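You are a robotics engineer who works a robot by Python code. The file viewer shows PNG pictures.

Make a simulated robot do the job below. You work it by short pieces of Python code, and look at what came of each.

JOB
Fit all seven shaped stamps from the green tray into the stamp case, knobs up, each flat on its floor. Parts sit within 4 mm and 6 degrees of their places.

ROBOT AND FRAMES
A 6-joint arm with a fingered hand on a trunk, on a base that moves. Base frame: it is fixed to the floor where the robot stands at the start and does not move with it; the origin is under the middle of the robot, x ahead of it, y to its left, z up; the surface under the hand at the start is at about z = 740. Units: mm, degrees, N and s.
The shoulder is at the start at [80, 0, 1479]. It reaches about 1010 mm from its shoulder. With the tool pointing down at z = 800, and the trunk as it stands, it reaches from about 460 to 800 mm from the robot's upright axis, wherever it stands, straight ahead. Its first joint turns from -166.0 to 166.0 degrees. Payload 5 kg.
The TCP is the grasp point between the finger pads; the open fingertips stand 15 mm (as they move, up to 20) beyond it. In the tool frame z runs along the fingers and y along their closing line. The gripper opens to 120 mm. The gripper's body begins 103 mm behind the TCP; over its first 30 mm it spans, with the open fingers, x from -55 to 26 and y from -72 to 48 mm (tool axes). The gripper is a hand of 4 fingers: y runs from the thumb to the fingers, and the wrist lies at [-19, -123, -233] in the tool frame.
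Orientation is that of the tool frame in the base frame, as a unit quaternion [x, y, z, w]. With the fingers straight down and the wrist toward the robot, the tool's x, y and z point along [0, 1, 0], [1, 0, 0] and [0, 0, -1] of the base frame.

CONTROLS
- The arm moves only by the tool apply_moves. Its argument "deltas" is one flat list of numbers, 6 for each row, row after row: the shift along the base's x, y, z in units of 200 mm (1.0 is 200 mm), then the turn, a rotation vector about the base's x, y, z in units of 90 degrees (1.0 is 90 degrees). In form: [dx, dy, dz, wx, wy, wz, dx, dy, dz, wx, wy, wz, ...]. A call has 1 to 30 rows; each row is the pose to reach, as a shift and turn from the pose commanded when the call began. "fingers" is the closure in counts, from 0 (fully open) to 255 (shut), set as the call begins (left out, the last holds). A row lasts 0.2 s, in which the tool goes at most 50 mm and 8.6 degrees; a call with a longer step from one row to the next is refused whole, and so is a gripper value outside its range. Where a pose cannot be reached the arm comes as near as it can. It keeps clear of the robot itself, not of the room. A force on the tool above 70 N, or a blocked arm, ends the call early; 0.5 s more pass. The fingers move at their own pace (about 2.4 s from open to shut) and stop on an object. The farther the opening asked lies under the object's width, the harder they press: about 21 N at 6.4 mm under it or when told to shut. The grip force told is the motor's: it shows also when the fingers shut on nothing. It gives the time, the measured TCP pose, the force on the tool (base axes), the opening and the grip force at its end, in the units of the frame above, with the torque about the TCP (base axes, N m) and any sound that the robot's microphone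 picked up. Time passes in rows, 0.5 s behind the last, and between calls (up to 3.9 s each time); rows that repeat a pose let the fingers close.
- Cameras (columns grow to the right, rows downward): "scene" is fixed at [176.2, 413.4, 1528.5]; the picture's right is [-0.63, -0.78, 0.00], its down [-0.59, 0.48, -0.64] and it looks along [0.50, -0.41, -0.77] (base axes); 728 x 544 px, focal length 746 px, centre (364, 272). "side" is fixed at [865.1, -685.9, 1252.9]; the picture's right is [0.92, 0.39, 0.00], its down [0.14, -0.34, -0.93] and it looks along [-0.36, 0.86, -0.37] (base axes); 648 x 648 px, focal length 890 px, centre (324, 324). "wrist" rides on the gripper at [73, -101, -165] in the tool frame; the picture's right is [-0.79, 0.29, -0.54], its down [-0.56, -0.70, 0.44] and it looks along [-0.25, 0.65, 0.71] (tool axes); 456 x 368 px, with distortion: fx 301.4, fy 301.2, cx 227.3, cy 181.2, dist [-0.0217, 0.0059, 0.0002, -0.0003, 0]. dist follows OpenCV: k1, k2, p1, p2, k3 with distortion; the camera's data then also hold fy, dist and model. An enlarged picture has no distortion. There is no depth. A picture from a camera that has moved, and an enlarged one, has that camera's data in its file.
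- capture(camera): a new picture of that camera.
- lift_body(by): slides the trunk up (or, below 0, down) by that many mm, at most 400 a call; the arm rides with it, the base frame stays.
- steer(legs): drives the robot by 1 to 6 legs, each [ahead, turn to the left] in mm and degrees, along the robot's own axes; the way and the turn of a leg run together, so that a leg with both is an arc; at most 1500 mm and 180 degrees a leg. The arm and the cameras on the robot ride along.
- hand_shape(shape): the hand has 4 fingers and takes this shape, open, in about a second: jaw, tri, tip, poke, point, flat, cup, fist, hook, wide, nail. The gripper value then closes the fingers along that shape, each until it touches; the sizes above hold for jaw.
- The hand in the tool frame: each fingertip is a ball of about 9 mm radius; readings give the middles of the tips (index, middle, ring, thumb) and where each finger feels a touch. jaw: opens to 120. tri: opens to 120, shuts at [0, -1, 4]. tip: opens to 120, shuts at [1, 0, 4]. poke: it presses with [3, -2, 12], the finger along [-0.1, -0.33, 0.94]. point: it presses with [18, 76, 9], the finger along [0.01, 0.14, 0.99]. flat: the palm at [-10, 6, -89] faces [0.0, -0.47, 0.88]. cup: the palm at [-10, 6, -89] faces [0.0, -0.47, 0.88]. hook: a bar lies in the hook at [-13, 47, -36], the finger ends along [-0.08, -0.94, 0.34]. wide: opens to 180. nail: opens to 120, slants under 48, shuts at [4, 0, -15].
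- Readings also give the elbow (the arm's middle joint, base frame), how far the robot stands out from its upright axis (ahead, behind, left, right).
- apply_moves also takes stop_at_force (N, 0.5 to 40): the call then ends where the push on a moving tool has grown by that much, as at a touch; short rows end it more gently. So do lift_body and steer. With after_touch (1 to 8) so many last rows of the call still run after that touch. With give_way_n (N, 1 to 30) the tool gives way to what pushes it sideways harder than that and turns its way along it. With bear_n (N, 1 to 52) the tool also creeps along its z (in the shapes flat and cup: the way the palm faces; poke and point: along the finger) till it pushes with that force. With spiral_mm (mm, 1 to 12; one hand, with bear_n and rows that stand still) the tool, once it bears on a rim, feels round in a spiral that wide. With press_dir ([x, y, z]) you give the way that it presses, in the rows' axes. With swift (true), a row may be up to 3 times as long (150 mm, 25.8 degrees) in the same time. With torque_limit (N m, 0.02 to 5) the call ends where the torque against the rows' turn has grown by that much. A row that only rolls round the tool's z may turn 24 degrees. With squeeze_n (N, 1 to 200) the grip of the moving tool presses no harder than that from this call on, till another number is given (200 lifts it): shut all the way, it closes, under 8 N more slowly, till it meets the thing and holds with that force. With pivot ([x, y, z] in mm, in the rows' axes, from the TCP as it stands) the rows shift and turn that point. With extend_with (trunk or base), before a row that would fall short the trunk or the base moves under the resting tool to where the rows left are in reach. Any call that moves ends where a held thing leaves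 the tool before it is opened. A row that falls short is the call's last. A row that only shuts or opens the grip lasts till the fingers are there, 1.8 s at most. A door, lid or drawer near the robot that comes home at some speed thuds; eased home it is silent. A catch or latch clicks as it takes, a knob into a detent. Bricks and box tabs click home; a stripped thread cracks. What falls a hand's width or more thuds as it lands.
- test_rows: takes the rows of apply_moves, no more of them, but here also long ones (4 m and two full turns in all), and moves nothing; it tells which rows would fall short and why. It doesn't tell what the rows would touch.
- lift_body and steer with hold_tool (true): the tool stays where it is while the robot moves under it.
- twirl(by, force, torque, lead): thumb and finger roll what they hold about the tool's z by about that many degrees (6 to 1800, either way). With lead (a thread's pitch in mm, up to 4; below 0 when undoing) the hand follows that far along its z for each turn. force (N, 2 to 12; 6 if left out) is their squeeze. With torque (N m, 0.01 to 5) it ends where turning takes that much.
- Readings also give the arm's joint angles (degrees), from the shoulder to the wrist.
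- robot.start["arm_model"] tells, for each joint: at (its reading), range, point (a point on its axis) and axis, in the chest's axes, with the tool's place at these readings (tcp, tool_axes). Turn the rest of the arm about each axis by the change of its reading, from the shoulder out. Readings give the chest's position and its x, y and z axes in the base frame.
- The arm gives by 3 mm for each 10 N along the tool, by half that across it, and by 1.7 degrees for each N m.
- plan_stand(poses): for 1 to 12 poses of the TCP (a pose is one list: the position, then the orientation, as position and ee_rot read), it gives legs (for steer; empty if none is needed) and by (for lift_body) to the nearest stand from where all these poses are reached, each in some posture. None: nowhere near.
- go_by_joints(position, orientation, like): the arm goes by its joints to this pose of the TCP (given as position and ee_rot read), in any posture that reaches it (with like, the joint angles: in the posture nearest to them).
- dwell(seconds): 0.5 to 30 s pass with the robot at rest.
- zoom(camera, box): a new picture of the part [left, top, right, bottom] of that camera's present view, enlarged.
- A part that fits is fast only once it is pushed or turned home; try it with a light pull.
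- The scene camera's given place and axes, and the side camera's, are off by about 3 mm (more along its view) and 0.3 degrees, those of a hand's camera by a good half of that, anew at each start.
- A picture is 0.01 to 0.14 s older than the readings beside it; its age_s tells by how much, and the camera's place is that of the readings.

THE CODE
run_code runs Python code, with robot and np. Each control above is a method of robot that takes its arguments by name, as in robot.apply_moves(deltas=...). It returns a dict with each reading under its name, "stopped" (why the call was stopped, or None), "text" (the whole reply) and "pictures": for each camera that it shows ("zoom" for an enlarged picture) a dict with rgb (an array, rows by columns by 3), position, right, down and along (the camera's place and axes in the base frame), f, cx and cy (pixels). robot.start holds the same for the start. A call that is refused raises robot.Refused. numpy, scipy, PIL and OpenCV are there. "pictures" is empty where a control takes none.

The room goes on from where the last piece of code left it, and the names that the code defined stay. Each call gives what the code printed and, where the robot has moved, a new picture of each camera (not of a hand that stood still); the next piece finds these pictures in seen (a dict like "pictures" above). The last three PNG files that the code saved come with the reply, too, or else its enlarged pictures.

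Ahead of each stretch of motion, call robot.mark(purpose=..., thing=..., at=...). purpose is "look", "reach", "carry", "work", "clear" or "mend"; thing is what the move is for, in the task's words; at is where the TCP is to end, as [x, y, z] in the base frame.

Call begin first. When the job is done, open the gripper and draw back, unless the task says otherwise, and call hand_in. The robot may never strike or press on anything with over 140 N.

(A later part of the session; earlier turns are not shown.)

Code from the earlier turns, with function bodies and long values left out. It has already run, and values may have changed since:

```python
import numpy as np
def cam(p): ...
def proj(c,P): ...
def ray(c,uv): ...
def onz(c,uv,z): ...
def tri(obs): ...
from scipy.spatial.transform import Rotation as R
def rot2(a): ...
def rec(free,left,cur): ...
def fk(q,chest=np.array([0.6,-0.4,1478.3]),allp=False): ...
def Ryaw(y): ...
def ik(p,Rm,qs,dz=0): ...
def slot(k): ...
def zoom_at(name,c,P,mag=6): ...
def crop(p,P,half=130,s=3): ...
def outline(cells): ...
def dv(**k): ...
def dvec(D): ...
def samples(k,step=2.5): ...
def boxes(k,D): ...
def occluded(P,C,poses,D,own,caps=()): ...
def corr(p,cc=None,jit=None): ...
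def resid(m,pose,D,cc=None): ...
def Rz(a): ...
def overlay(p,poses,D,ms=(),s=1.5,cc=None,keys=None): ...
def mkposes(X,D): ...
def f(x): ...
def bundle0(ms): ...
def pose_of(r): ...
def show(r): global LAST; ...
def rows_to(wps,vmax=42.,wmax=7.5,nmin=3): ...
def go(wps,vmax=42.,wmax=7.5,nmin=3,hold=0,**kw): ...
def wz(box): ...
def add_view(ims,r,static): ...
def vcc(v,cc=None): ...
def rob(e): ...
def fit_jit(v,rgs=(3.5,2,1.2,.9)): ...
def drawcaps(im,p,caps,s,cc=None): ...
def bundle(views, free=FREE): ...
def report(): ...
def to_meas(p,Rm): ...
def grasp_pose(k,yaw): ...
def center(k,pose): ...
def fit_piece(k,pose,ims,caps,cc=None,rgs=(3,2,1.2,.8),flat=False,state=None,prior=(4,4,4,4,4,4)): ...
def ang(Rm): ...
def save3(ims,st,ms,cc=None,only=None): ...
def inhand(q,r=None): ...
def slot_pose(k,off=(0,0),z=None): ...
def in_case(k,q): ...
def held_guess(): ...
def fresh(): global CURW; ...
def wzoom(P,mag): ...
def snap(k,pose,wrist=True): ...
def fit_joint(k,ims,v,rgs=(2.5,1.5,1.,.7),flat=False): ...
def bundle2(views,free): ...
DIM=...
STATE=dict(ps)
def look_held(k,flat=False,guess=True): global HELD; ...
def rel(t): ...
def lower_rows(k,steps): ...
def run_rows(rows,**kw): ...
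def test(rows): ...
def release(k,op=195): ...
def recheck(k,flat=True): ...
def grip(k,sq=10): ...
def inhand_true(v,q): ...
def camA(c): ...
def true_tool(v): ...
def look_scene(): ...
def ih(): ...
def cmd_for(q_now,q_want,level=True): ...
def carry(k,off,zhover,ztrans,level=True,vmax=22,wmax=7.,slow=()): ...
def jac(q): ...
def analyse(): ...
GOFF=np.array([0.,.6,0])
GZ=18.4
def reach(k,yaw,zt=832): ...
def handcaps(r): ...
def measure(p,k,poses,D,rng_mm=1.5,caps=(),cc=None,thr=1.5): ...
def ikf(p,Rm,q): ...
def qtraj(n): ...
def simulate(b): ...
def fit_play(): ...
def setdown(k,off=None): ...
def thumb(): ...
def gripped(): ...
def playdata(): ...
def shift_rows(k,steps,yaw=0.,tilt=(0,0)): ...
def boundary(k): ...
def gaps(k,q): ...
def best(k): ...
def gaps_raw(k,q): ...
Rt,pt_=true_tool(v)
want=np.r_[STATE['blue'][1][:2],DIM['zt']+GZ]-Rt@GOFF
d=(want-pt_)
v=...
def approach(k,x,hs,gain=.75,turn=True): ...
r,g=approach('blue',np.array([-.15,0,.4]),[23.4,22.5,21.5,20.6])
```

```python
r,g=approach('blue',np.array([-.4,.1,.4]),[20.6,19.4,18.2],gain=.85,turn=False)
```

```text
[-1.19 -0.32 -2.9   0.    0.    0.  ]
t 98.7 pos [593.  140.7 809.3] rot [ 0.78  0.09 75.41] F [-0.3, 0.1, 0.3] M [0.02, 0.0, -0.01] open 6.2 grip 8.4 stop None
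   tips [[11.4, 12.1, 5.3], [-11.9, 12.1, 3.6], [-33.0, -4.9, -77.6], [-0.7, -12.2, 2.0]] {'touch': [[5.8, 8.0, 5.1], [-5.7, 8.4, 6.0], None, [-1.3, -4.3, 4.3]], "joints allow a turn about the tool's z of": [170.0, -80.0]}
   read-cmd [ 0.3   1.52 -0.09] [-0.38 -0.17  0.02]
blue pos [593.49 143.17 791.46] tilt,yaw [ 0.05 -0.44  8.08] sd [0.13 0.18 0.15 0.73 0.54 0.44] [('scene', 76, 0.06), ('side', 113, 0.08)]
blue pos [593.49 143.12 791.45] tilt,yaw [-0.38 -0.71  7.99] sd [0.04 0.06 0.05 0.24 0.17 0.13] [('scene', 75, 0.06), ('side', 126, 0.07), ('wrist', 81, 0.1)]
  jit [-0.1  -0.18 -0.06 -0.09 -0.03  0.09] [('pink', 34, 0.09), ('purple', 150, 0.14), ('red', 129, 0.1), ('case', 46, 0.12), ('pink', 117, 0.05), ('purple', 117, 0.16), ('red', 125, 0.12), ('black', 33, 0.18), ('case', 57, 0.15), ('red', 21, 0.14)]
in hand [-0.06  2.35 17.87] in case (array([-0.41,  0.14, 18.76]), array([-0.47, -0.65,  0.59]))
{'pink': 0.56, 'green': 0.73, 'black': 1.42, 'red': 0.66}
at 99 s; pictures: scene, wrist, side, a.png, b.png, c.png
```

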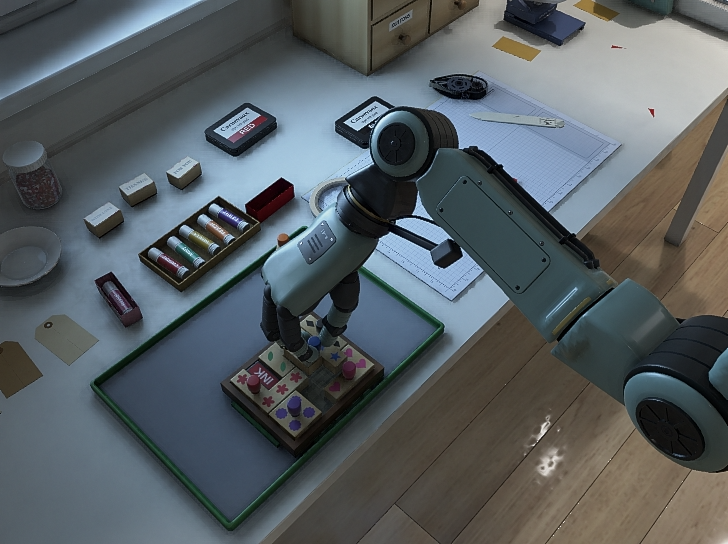

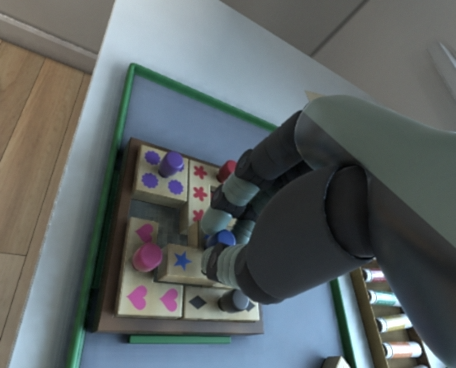

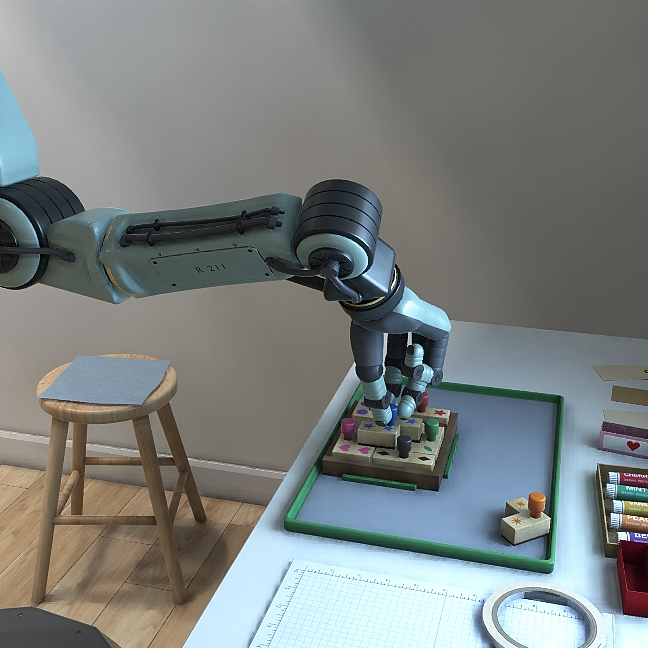

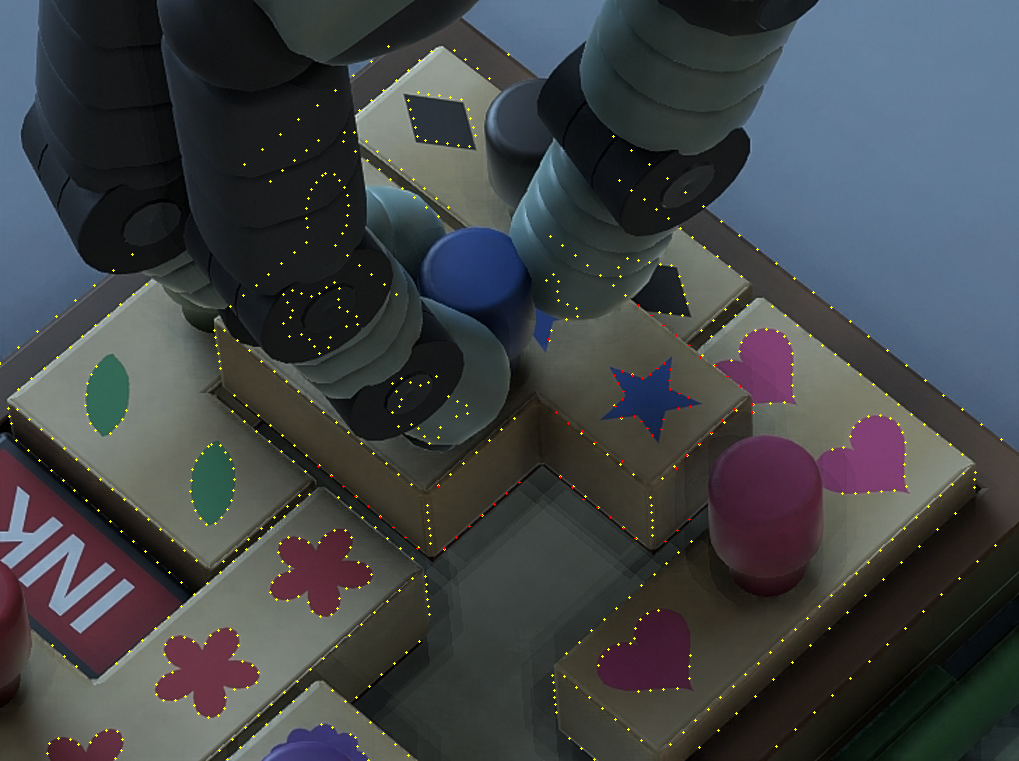

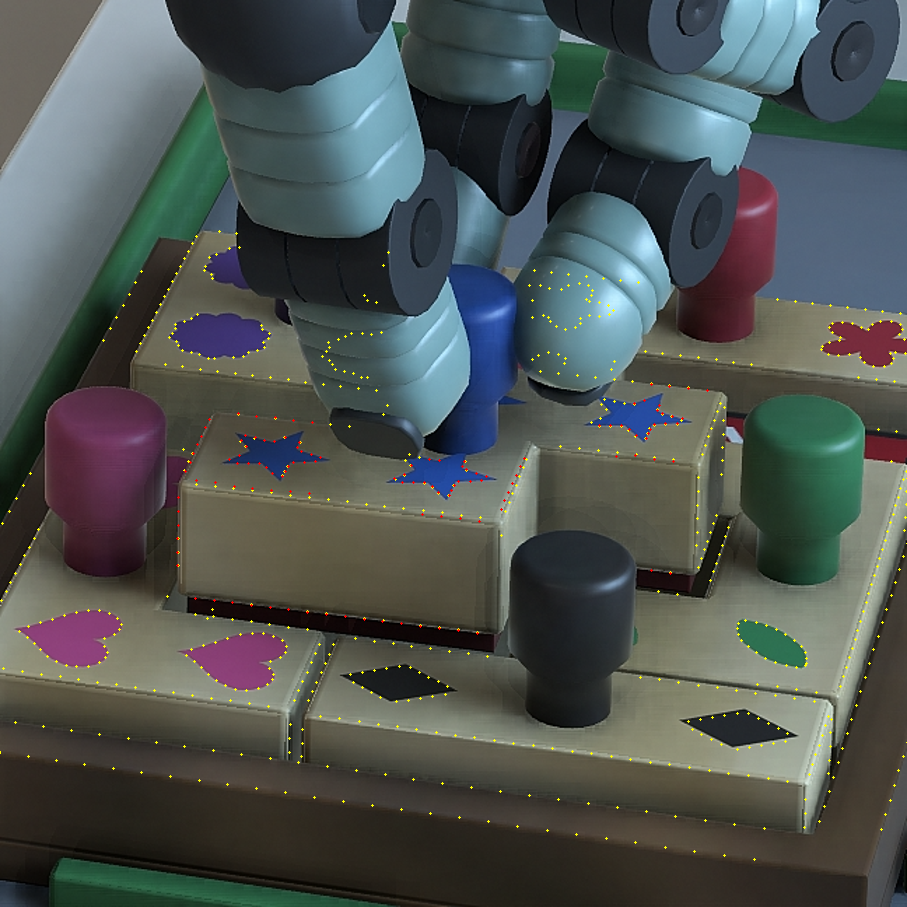

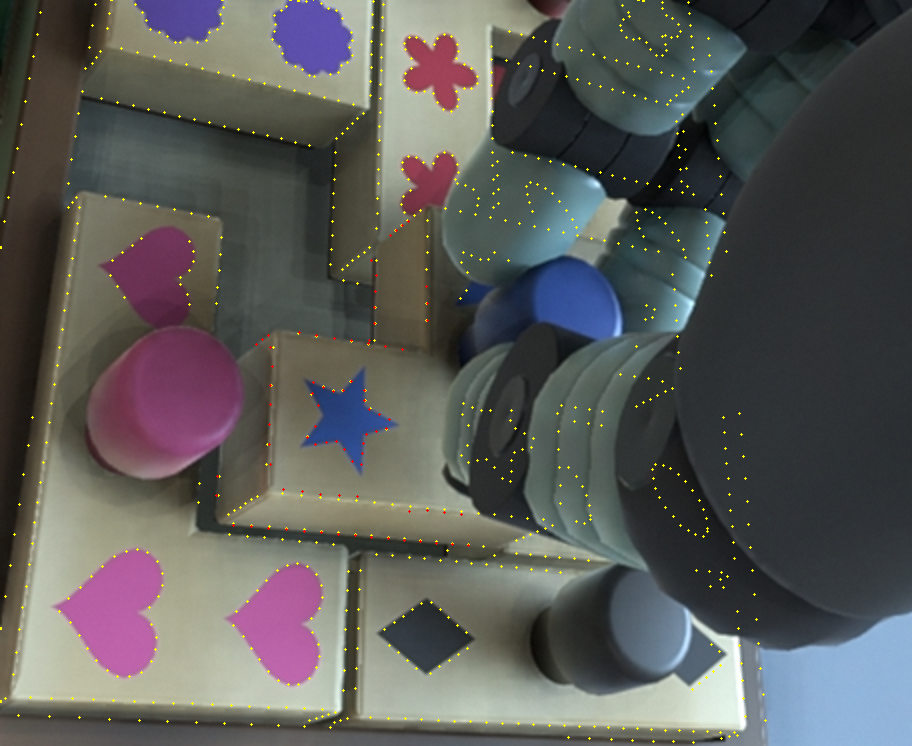

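```python
o,_=in_case('blue',STATE['blue']);o=o[:2]
rows=shift_rows('blue',[(o,17.3),(o,15.7),(o,13.5),(o,10.5),(o+[.2,-.1],7),(o+[.4,-.2],3.5)])
r=run_rows(rows,stop_at_force=2.5)
ims,ms,v=look_held('blue');ih();print(gaps('blue',STATE['blue']))
```

```text
clock: 100.1
position: [592.6, 140.6, 807.0]
ee_rot: [0.127, 0.992, 0.004, -0.005]
wrist_force: [0.8, 0.5, 0.3]
moment: [-0.03, 0.01, -0.03]
opening: 6.3
finger_force: 7.6
shape: tri
fingertips: [[11.4, 12.1, 5.3], [-12.8, 12.4, 4.7], [-33.0, -4.9, -77.6], [-0.7, -12.2, 2.0]]
touch: [[6.3, 8.3, 5.3], [-5.7, 9.5, 4.7], -, [-1.2, -4.4, 3.4]]
joint angles: [-1.6, 18.1, 0.0, 84.1, 35.9, -90.6, -69.5]
elbow: [244.3, 3.6, 1007.3]
joints allow a turn about the tool's z of: [170.0, -100.0]
trunk travel left (down, up): [-659.0, 181.0]
robot x, y, heading: [5.4, 1.0, -0.1]
stands out: [658.0, 296.0, 338.0, 338.0]
chest position: [-0.3, 1.0, 1380.7]
chest axes: [[1.0, 0.0001, 0.0001], [-0.0001, 1.0, -0.0001], [-0.0001, 0.0001, 1.0]]
stopped in row 4: the force on the tool changed by as much as was asked; the commanded pose now lies on the row's line, as far along as the tool got
t 100.1 pos [592.6 140.6 807. ] rot [ 0.78  0.09 75.41] F [0.8, 0.5, 0.3] M [-0.03, 0.01, -0.03] open 6.3 grip 7.6 stop stopped in row 4: the force on the tool changed by as much as was asked; the commanded pose now lies on the row's line, as far along as the tool got
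   tips [[11.4, 12.1, 5.3], [-12.8, 12.4, 4.7], [-33.0, -4.9, -77.6], [-0.7, -12.2, 2.0]] {'touch': [[6.3, 8.3, 5.3], [-5.7, 9.5, 4.7], None, [-1.2, -4.4, 3.4]], "joints allow a turn about the tool's z of": [170.0, -100.0], 'stopped in row 4': "the force on the tool changed by as much as was asked; the commanded pose now lies on the row's line, as far along as the tool got"}
   read-cmd [0. 0. 0.] [0. 0. 0.]
blue pos [592.84 142.57 788.25] tilt,yaw [-2.62  3.24 11.21] sd [0.14 0.18 0.15 0.73 0.6  0.46] [('scene', 70, 0.06), ('side', 117, 0.09)]
blue pos [592.85 142.61 788.29] tilt,yaw [-2.54  3.49 11.21] sd [0.05 0.06 0.06 0.24 0.2  0.14] [('scene', 68, 0.05), ('side', 112, 0.07), ('wrist', 78, 0.08)]
  jit [-0.15  0.21 -0.54 -0.01  0.01  0.07] [('pink', 35, 0.46), ('purple', 149, 0.14), ('red', 118, 0.12), ('case', 45, 0.09), ('pink', 100, 0.39), ('purple', 116, 0.15), ('red', 113, 0.12), ('black', 28, 0.06), ('case', 51, 0.11), ('red', 28, 0.21)]
in hand [ 0.06  1.88 18.72] in case (array([-1.11, -0.28, 15.6 ]), array([-2.07,  3.79,  3.81]))
true in hand [ 0.46  2.14 18.41] [-2.03  3.69] knob mid [-0.04  3.04  4.45]
{'pink': -2.07, 'green': -0.13, 'black': 0.05, 'red': 0.85}
at 100 s; pictures: scene, wrist, side, a.png, b.png, c.png
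```

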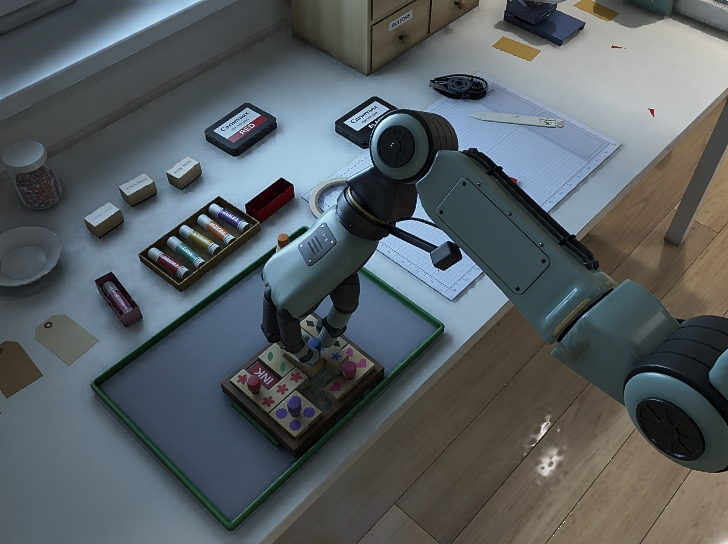

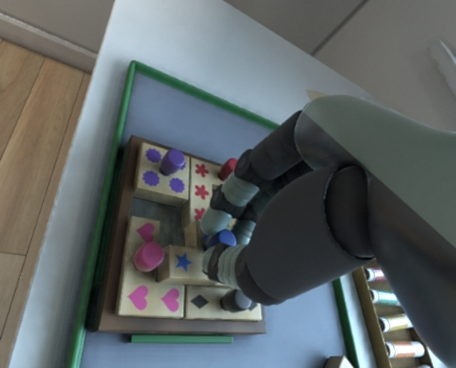

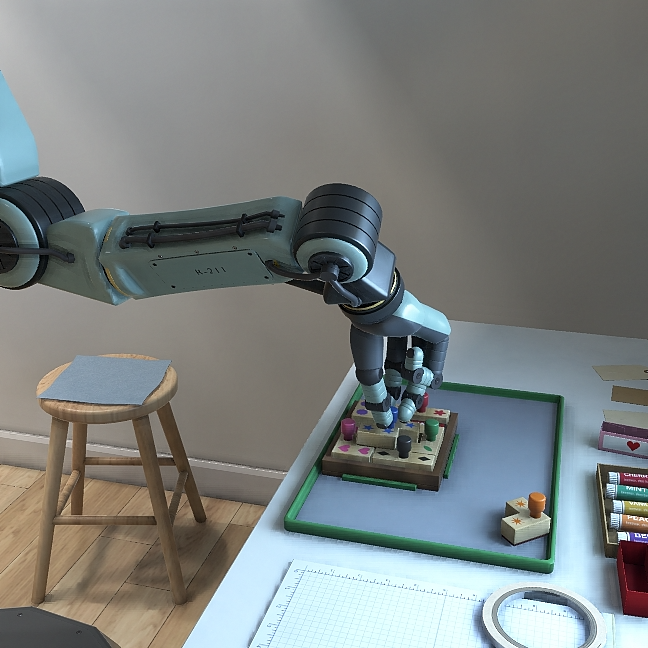

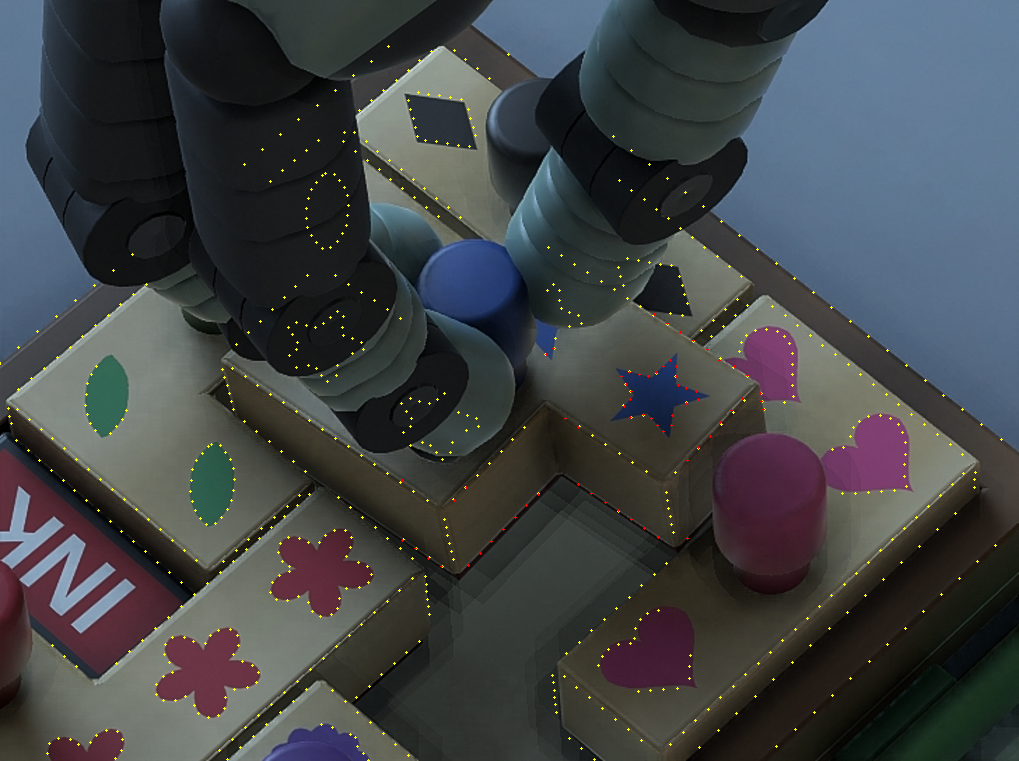

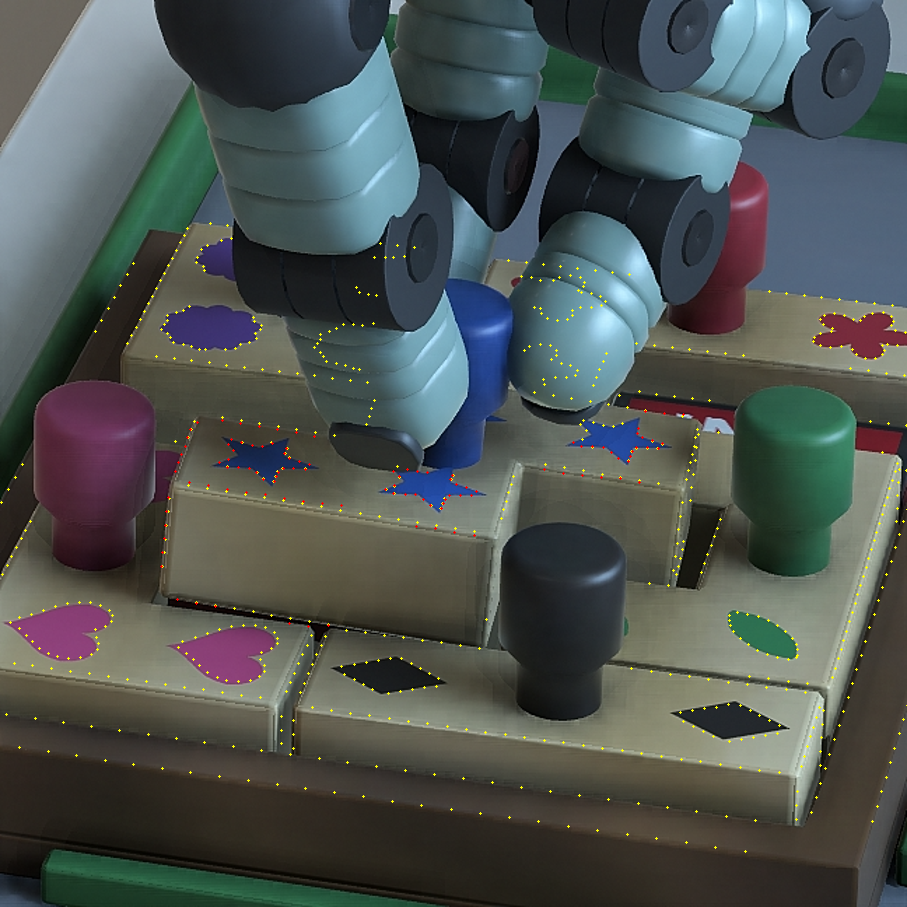

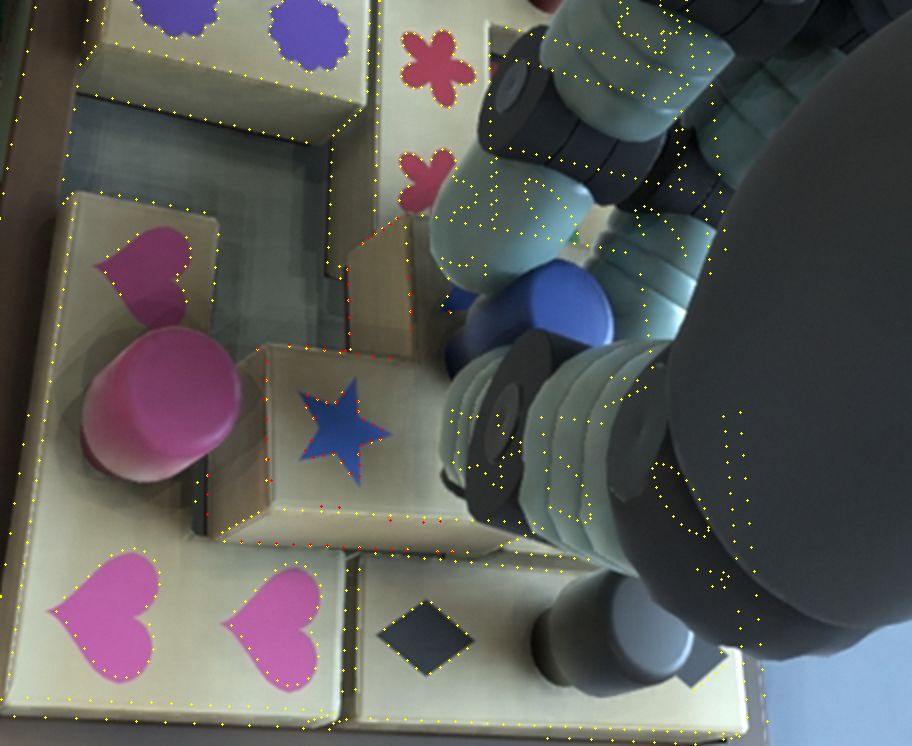

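```python
for k in ('pink','green','red'): recheck(k,True)
ims_=snap('black',STATE['black'],False);STATE['black'],_=fit_piece('black',STATE['black'],ims_,handcaps(LAST),rgs=(1.5,1,.7),flat=True);print(in_case('black',STATE['black']))
print(gaps('blue',STATE['blue']));x=best('blue')
def bottom_rows(k,steps):
    """steps: (offset of the wood's underside centre, its height over the floor, tilt x, tilt y, yaw), in case axes"""
    Rc=STATE['case'][0];Rs,ps=slot_pose(k);L=[]
    for off,h,tx,ty,yw in steps:
        Rq=Rc@R.from_rotvec([tx,ty,0],degrees=True).as_matrix()@Rz(yw)@Rc.T@Rs
        b=ps+Rc@np.r_[off,h-20];L.append(rel(cmd_for(STATE[k],(Rq,b+Rq@[0,0,17]))))
    return np.array(L)
def bottom(k):
    Rq,p=STATE[k];o,a=in_case(k,(Rq,p-Rq@[0,0,17]));o[2]+=20;return o,a
b,a=bottom('blue');print(b,a)
robot.mark(purpose='mend',thing='blue stamp',at=(slot_pose('blue')[1]+[0,0,18.4]).round(1).tolist())
steps=[(b[:2]+(x[:2]+[0,.15]-b[:2])*s,b[2]+.5*min(1,2*s),a[0],a[1],a[2]+(x[2]-a[2])*s) for s in (.25,.55,.85,1)]
rows=bottom_rows('blue',steps);print(rows.round(2))
r=run_rows(rows,stop_at_force=3.5)
ims,ms,v=look_held('blue');ih();print(gaps('blue',STATE['blue']),bottom('blue'))
```

```text
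pink pos [550.86 125.52 772.8 ] tilt,yaw [ -0.19   0.16 -82.51] sd [0.05 0.05 0.01 0.01 0.01 0.11] [('scene', 120, 0.07), ('side', 101, 0.06)]
   in case (array([-0.95, -0.82,  0.1 ]), array([-0.17,  0.19,  0.1 ]))
green pos [635.85 160.05 772.81] tilt,yaw [-0.   -0.04 97.78] sd [0.06 0.08 0.01 0.01 0.01 0.13] [('scene', 49, 0.07), ('side', 42, 0.02)]
   in case (array([-0.23,  0.49,  0.11]), array([-0.01, -0.04,  0.39]))
red pos [605.18 222.15 772.84] tilt,yaw [ -0.01   0.02 -81.86] sd [0.04 0.04 0.01 0.01 0.01 0.07] [('scene', 229, 0.04), ('side', 53, 0.02)]
   in case (array([-0.65,  0.02,  0.15]), array([-0.  ,  0.02,  0.75]))
black pos [619.69 112.62 772.8 ] tilt,yaw [0.   0.   8.18] sd [0.09 0.05 0.01 0.01 0.01 0.13] [('scene', 42, 0.04), ('side', 88, 0.05)]
(array([-0.36, -0.47,  0.11]), array([0.  , 0.  , 0.79]))
{'pink': -1.33, 'green': 0.04, 'black': 0.27, 'red': 0.75}
best [-0.47 -0.05  0.75] {'pink': 1.21, 'green': 0.68, 'black': 1.55, 'red': 0.64}
[-2.24 -0.89 18.65] [-2.07  3.79  3.81]
[[ 0.36  0.32  0.25 -0.04 -0.03 -0.77]
 [ 0.8   0.7   0.51 -0.1  -0.07 -1.68]
 [ 1.24  1.08  0.51 -0.16 -0.11 -2.6 ]
 [ 1.46  1.27  0.51 -0.18 -0.13 -3.06]]
t 101.0 pos [593.1 141.3 807.9] rot [ 0.95  0.26 72.39] F [1.0, 0.2, -0.1] M [0.05, 0.02, -0.02] open 7.2 grip 7.7 stop None
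   tips [[11.4, 12.1, 5.3], [-12.2, 11.7, 4.8], [-33.0, -4.9, -77.6], [-0.7, -12.2, 2.0]] {'touch': [[5.6, 6.9, 5.2], [-6.5, 8.7, 4.1], None, [-0.5, -4.6, 4.3]], "joints allow a turn about the tool's z of": [170.0, -100.0]}
   read-cmd [-0.96 -0.57  0.39] [0.21 0.37 0.04]
blue pos [593.81 142.83 788.93] tilt,yaw [-0.7   0.99  7.54] sd [0.16 0.21 0.16 0.75 0.62 0.52] [('scene', 77, 0.2), ('side', 114, 0.15)]
blue pos [593.93 142.81 789.  ] tilt,yaw [-0.95  0.85  7.21] sd [0.06 0.06 0.06 0.25 0.21 0.15] [('scene', 74, 0.11), ('side', 118, 0.21), ('wrist', 83, 0.13)]
  jit [ 0.6   0.3   0.25  0.15 -0.06 -0.01] [('pink', 29, 0.09), ('purple', 149, 0.16), ('red', 133, 0.14), ('case', 45, 0.07), ('pink', 114, 0.08), ('purple', 117, 0.13), ('red', 124, 0.14), ('black', 32, 0.04), ('case', 39, 0.06), ('red', 10, 0.19), ('black', 7, 0.23)]
in hand [-0.62  1.58 18.91] in case (array([-0.01, -0.22, 16.3 ]), array([-0.83,  0.97, -0.19]))
true in hand [-0.09  2.17 18.4 ] [0.33 1.62] knob mid [-0.01  2.57  4.4 ]
{'pink': 1.17, 'green': -0.15, 'black': 0.97, 'red': 0.9} (array([-0.3 , -0.47, 19.3 ]), array([-0.83,  0.97, -0.19]))
at 101 s; pictures: scene, wrist, side, a.png, b.png, c.png
```

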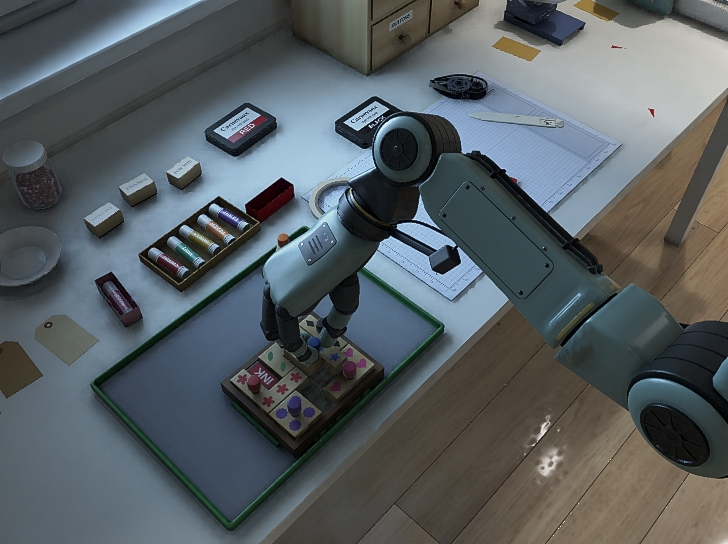

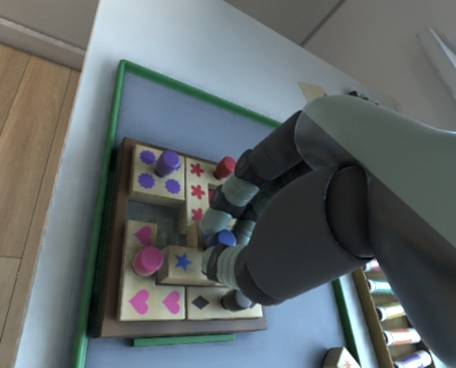

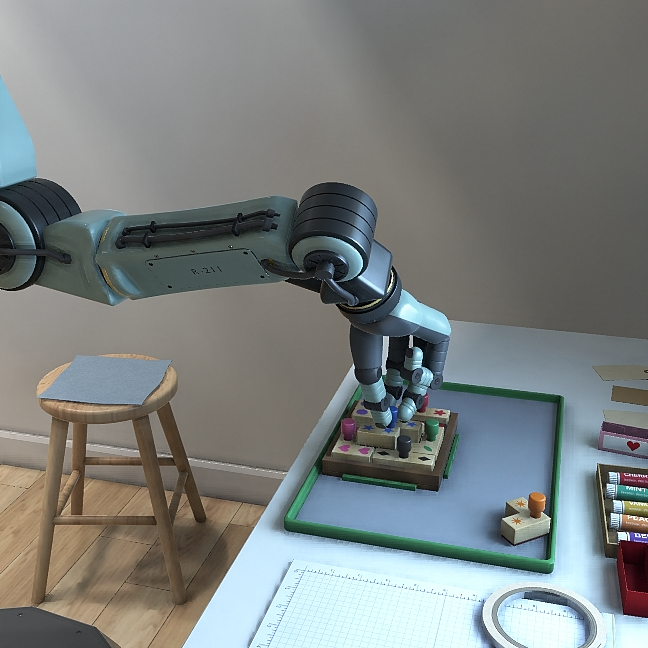

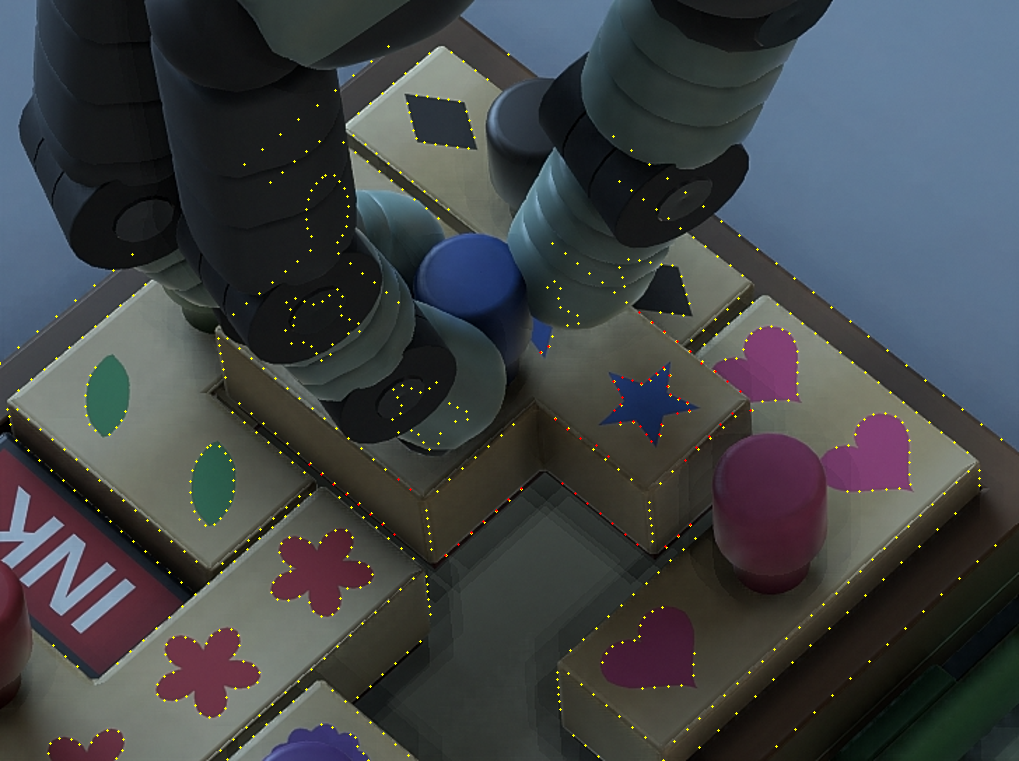

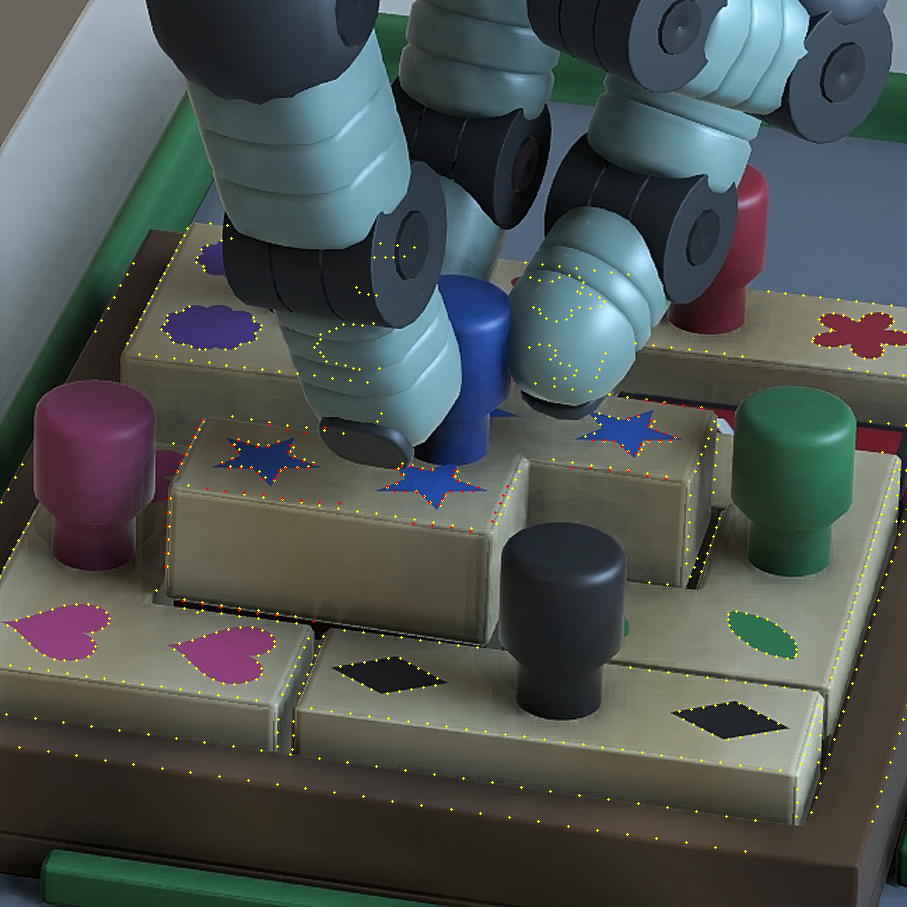

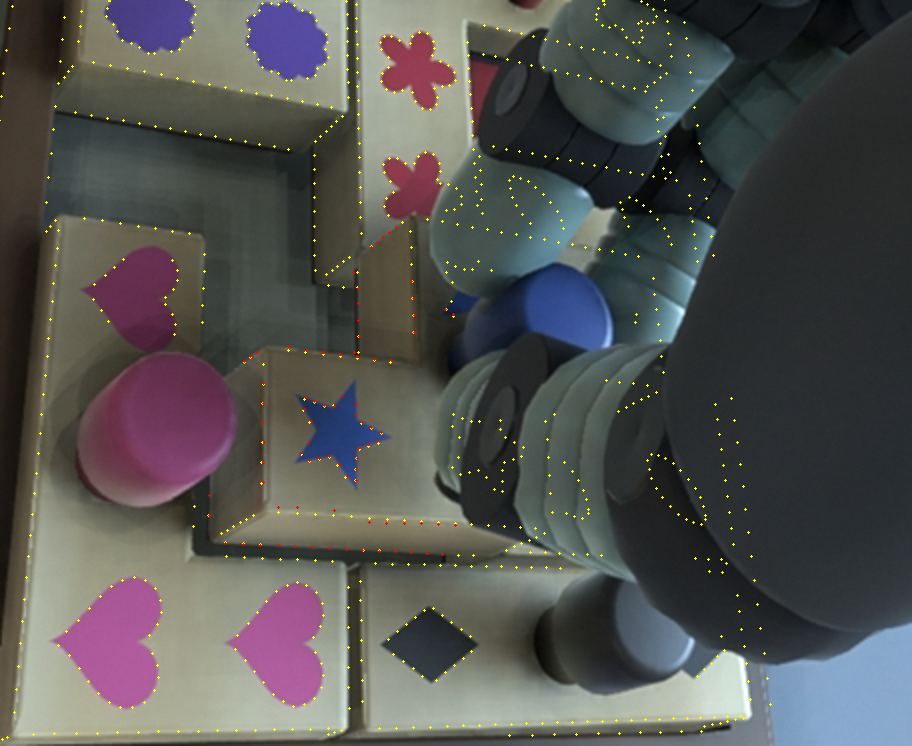

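```python
robot.mark(purpose='carry',thing='blue stamp',at=(slot_pose('blue')[1]+[0,0,18.4]).round(1).tolist())
o,a=in_case('blue',STATE['blue'])
rows=shift_rows('blue',[((-.05,.15),15.8),((-.1,.3),14.6),((-.1,.3),13),((-.1,.3),11),((-.1,.3),8.5)],yaw=.6)
print(rows.round(2))
r=run_rows(rows,stop_at_force=3)
ims,ms,v=look_held('blue');ih();print(gaps('blue',STATE['blue']),bottom('blue'))
```

```text
[[-0.08  0.36 -0.5   0.    0.    0.3 ]
 [-0.13  0.5  -1.7   0.    0.    0.6 ]
 [-0.13  0.5  -3.3   0.    0.    0.6 ]
 [-0.13  0.5  -5.3   0.    0.    0.6 ]
 [-0.13  0.5  -7.8   0.    0.    0.6 ]]
t 102.4 pos [593.4 141.7 800. ] rot [ 0.87  0.17 72.86] F [-0.1, -1.0, -1.2] M [0.0, 0.01, 0.01] open 7.2 grip 8.0 stop None
   tips [[11.4, 12.1, 5.3], [-12.2, 11.7, 4.8], [-33.0, -4.9, -77.6], [-0.7, -12.2, 2.0]] {'touch': [[6.1, 7.1, 4.9], [-6.0, 7.3, 4.2], None, [-1.3, -5.2, 4.1]], "joints allow a turn about the tool's z of": [170.0, -110.0]}
   read-cmd [-0.53 -0.67  0.29] [ 0.19  0.26 -0.09]
blue pos [593.71 144.35 781.68] tilt,yaw [-1.3   0.62  7.72] sd [0.15 0.21 0.16 0.74 0.58 0.52] [('scene', 58, 0.08), ('side', 96, 0.07)]
blue pos [593.7  144.25 781.66] tilt,yaw [-1.79  0.27  7.61] sd [0.05 0.07 0.06 0.28 0.22 0.15] [('scene', 56, 0.06), ('side', 96, 0.1), ('wrist', 67, 0.1)]
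  jit [ 0.88  0.17  0.24 -0.09 -0.04  0.12] [('pink', 32, 0.08), ('purple', 147, 0.16), ('red', 125, 0.17), ('case', 43, 0.13), ('pink', 117, 0.07), ('purple', 113, 0.11), ('red', 102, 0.22), ('black', 28, 0.08), ('case', 38, 0.13), ('red', 28, 0.17), ('black', 8, 0.16)]
in hand [ 0.23  2.41 18.36] in case (array([-0.06,  1.24,  8.96]), array([-1.74,  0.5 ,  0.22]))
true in hand [ 0.01  2.26 17.93] [1.1  2.11] knob mid [0.28 2.78 3.94]
{'pink': 1.64, 'green': 0.35, 'black': 2.23, 'red': -0.21} (array([-0.21,  0.72, 11.97]), array([-1.74,  0.5 ,  0.22]))
at 102 s; pictures: scene, wrist, side, a.png, b.png, c.png
```

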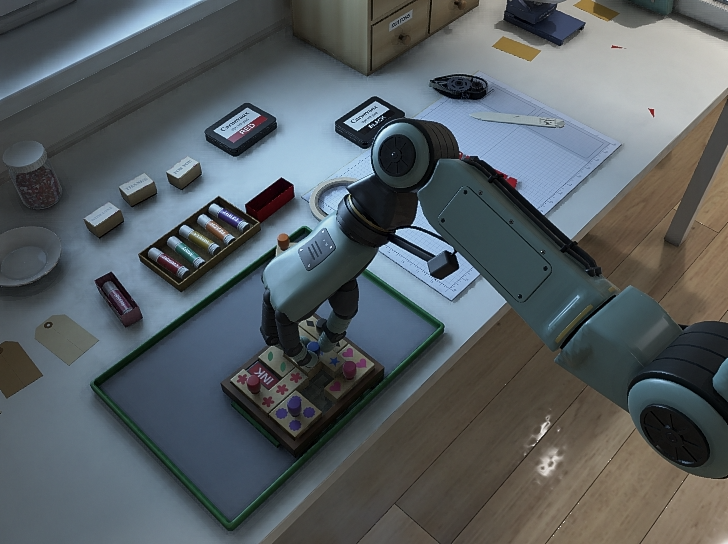

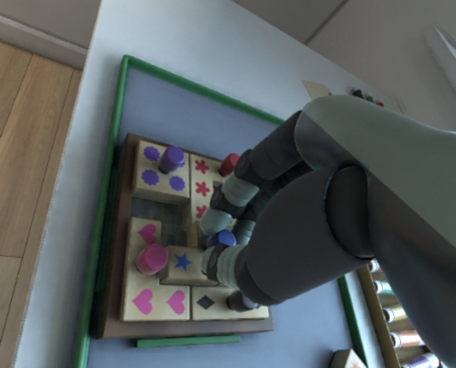

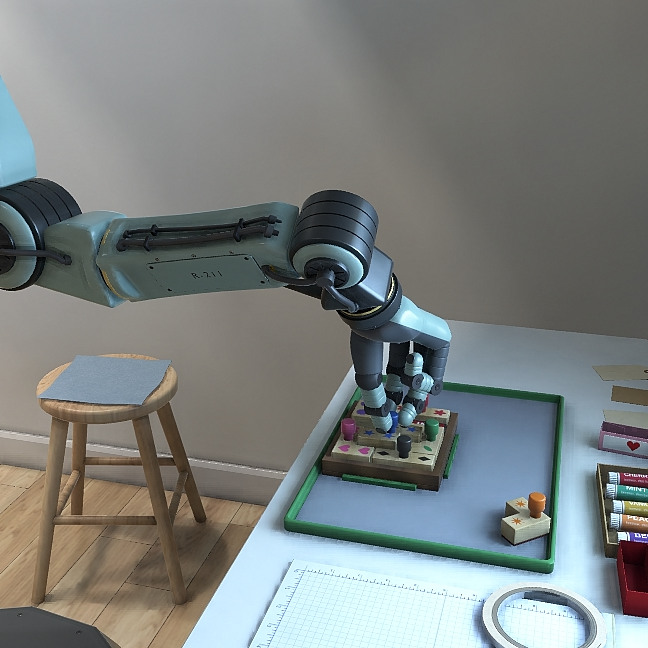

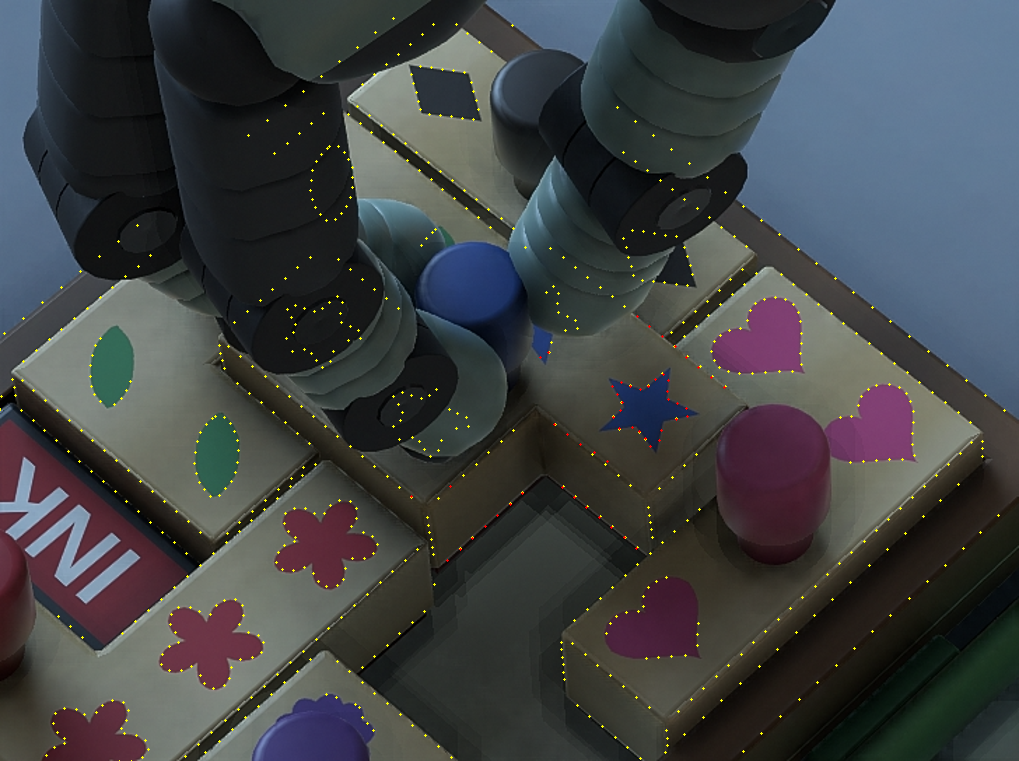

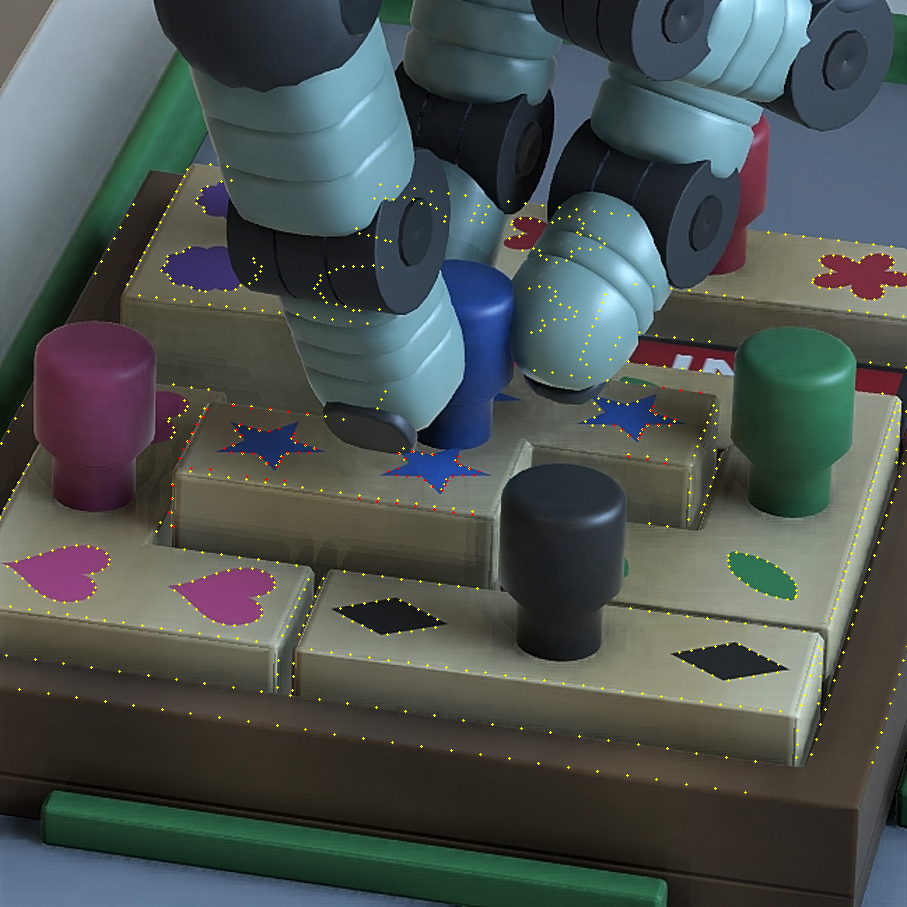

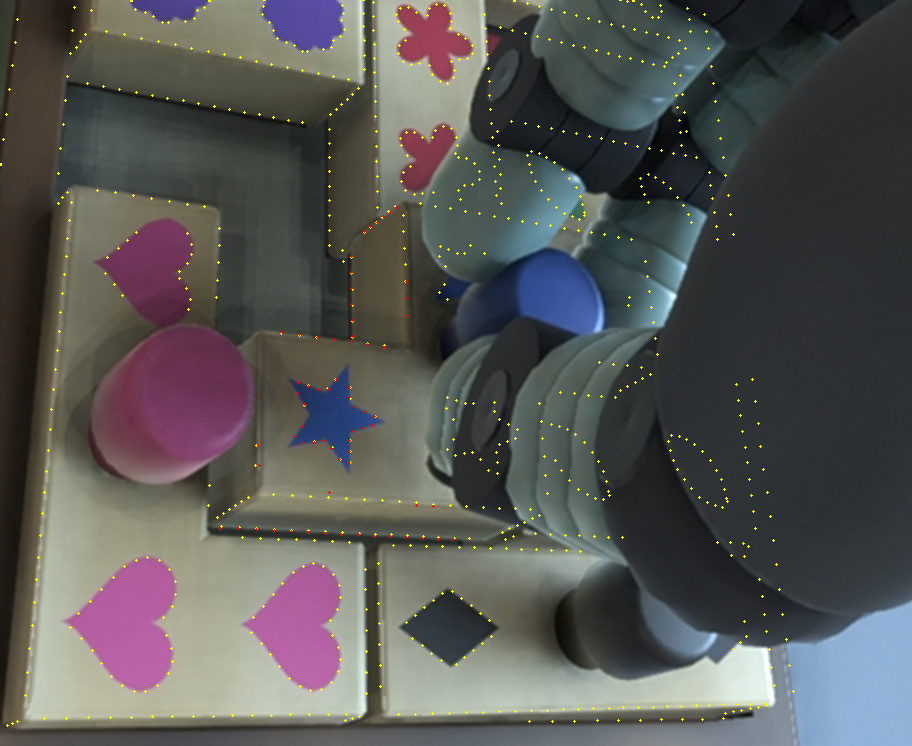

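```python
rows=shift_rows('blue',[((0,.8),7.3),((.1,.2),5.3),((.2,-.3),3.2),((.2,-.3),1.5),((.2,-.3),.4),((.2,-.3),-.3)],tilt=(1.2,0))
print(rows.round(2))
r=run_rows(rows,stop_at_force=3)
ims,ms,v=look_held('blue');ih();print(gaps('blue',STATE['blue']))
```

```text
[[ 0.14 -0.61 -1.68  0.6   0.08  0.  ]
 [ 0.34 -1.38 -3.71  1.19  0.15  0.  ]
 [ 0.5  -1.87 -5.81  1.19  0.15  0.  ]
 [ 0.5  -1.87 -7.51  1.19  0.15  0.  ]
 [ 0.5  -1.87 -8.61  1.19  0.15  0.  ]
 [ 0.5  -1.87 -9.31  1.19  0.15  0.  ]]
t 104.1 pos [594.3 140.5 790.7] rot [ 2.08 -0.52 72.97] F [0.0, 0.6, 1.3] M [0.04, 0.0, -0.02] open 7.2 grip 5.3 stop None
   tips [[10.5, 10.6, 4.8], [-12.2, 11.7, 4.8], [-33.0, -4.9, -77.6], [-1.3, -12.6, 3.3]] {'touch': [[5.7, 7.1, 5.9], [-6.3, 7.6, 4.5], None, [-1.6, -4.0, 3.5]], "joints allow a turn about the tool's z of": [180.0, -110.0]}
   read-cmd [-0.13 -0.    0.3 ] [0.3  0.25 0.03]
blue pos [595.34 142.87 772.79] tilt,yaw [-0.12 -0.17  7.7 ] sd [0.15 0.22 0.18 0.82 0.6  0.54] [('scene', 57, 0.05), ('side', 68, 0.03)]
blue pos [595.32 142.84 772.79] tilt,yaw [-0.1  -0.15  7.59] sd [0.05 0.06 0.06 0.29 0.21 0.15] [('scene', 58, 0.03), ('side', 65, 0.04), ('wrist', 57, 0.08)]
  jit [-0.16 -0.87 -1.56 -0.04 -0.08  0.13] [('pink', 35, 0.12), ('purple', 147, 0.16), ('red', 126, 0.17), ('case', 45, 0.15), ('pink', 117, 0.06), ('purple', 101, 0.11), ('red', 88, 0.2), ('black', 17, 0.03), ('case', 36, 0.12), ('red', 33, 0.21)]
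in hand [-0.68  2.05 17.96] in case (array([ 1.36, -0.36,  0.09]), array([-0.12, -0.14,  0.2 ]))
true in hand [-0.26  2.32 18.07] [1.54 1.61] knob mid [0.12 2.71 4.08]
{'pink': 1.17, 'green': -0.77, 'black': 1.08, 'red': 0.91}
at 104 s; pictures: scene, wrist, side, a.png, b.png, c.png
```

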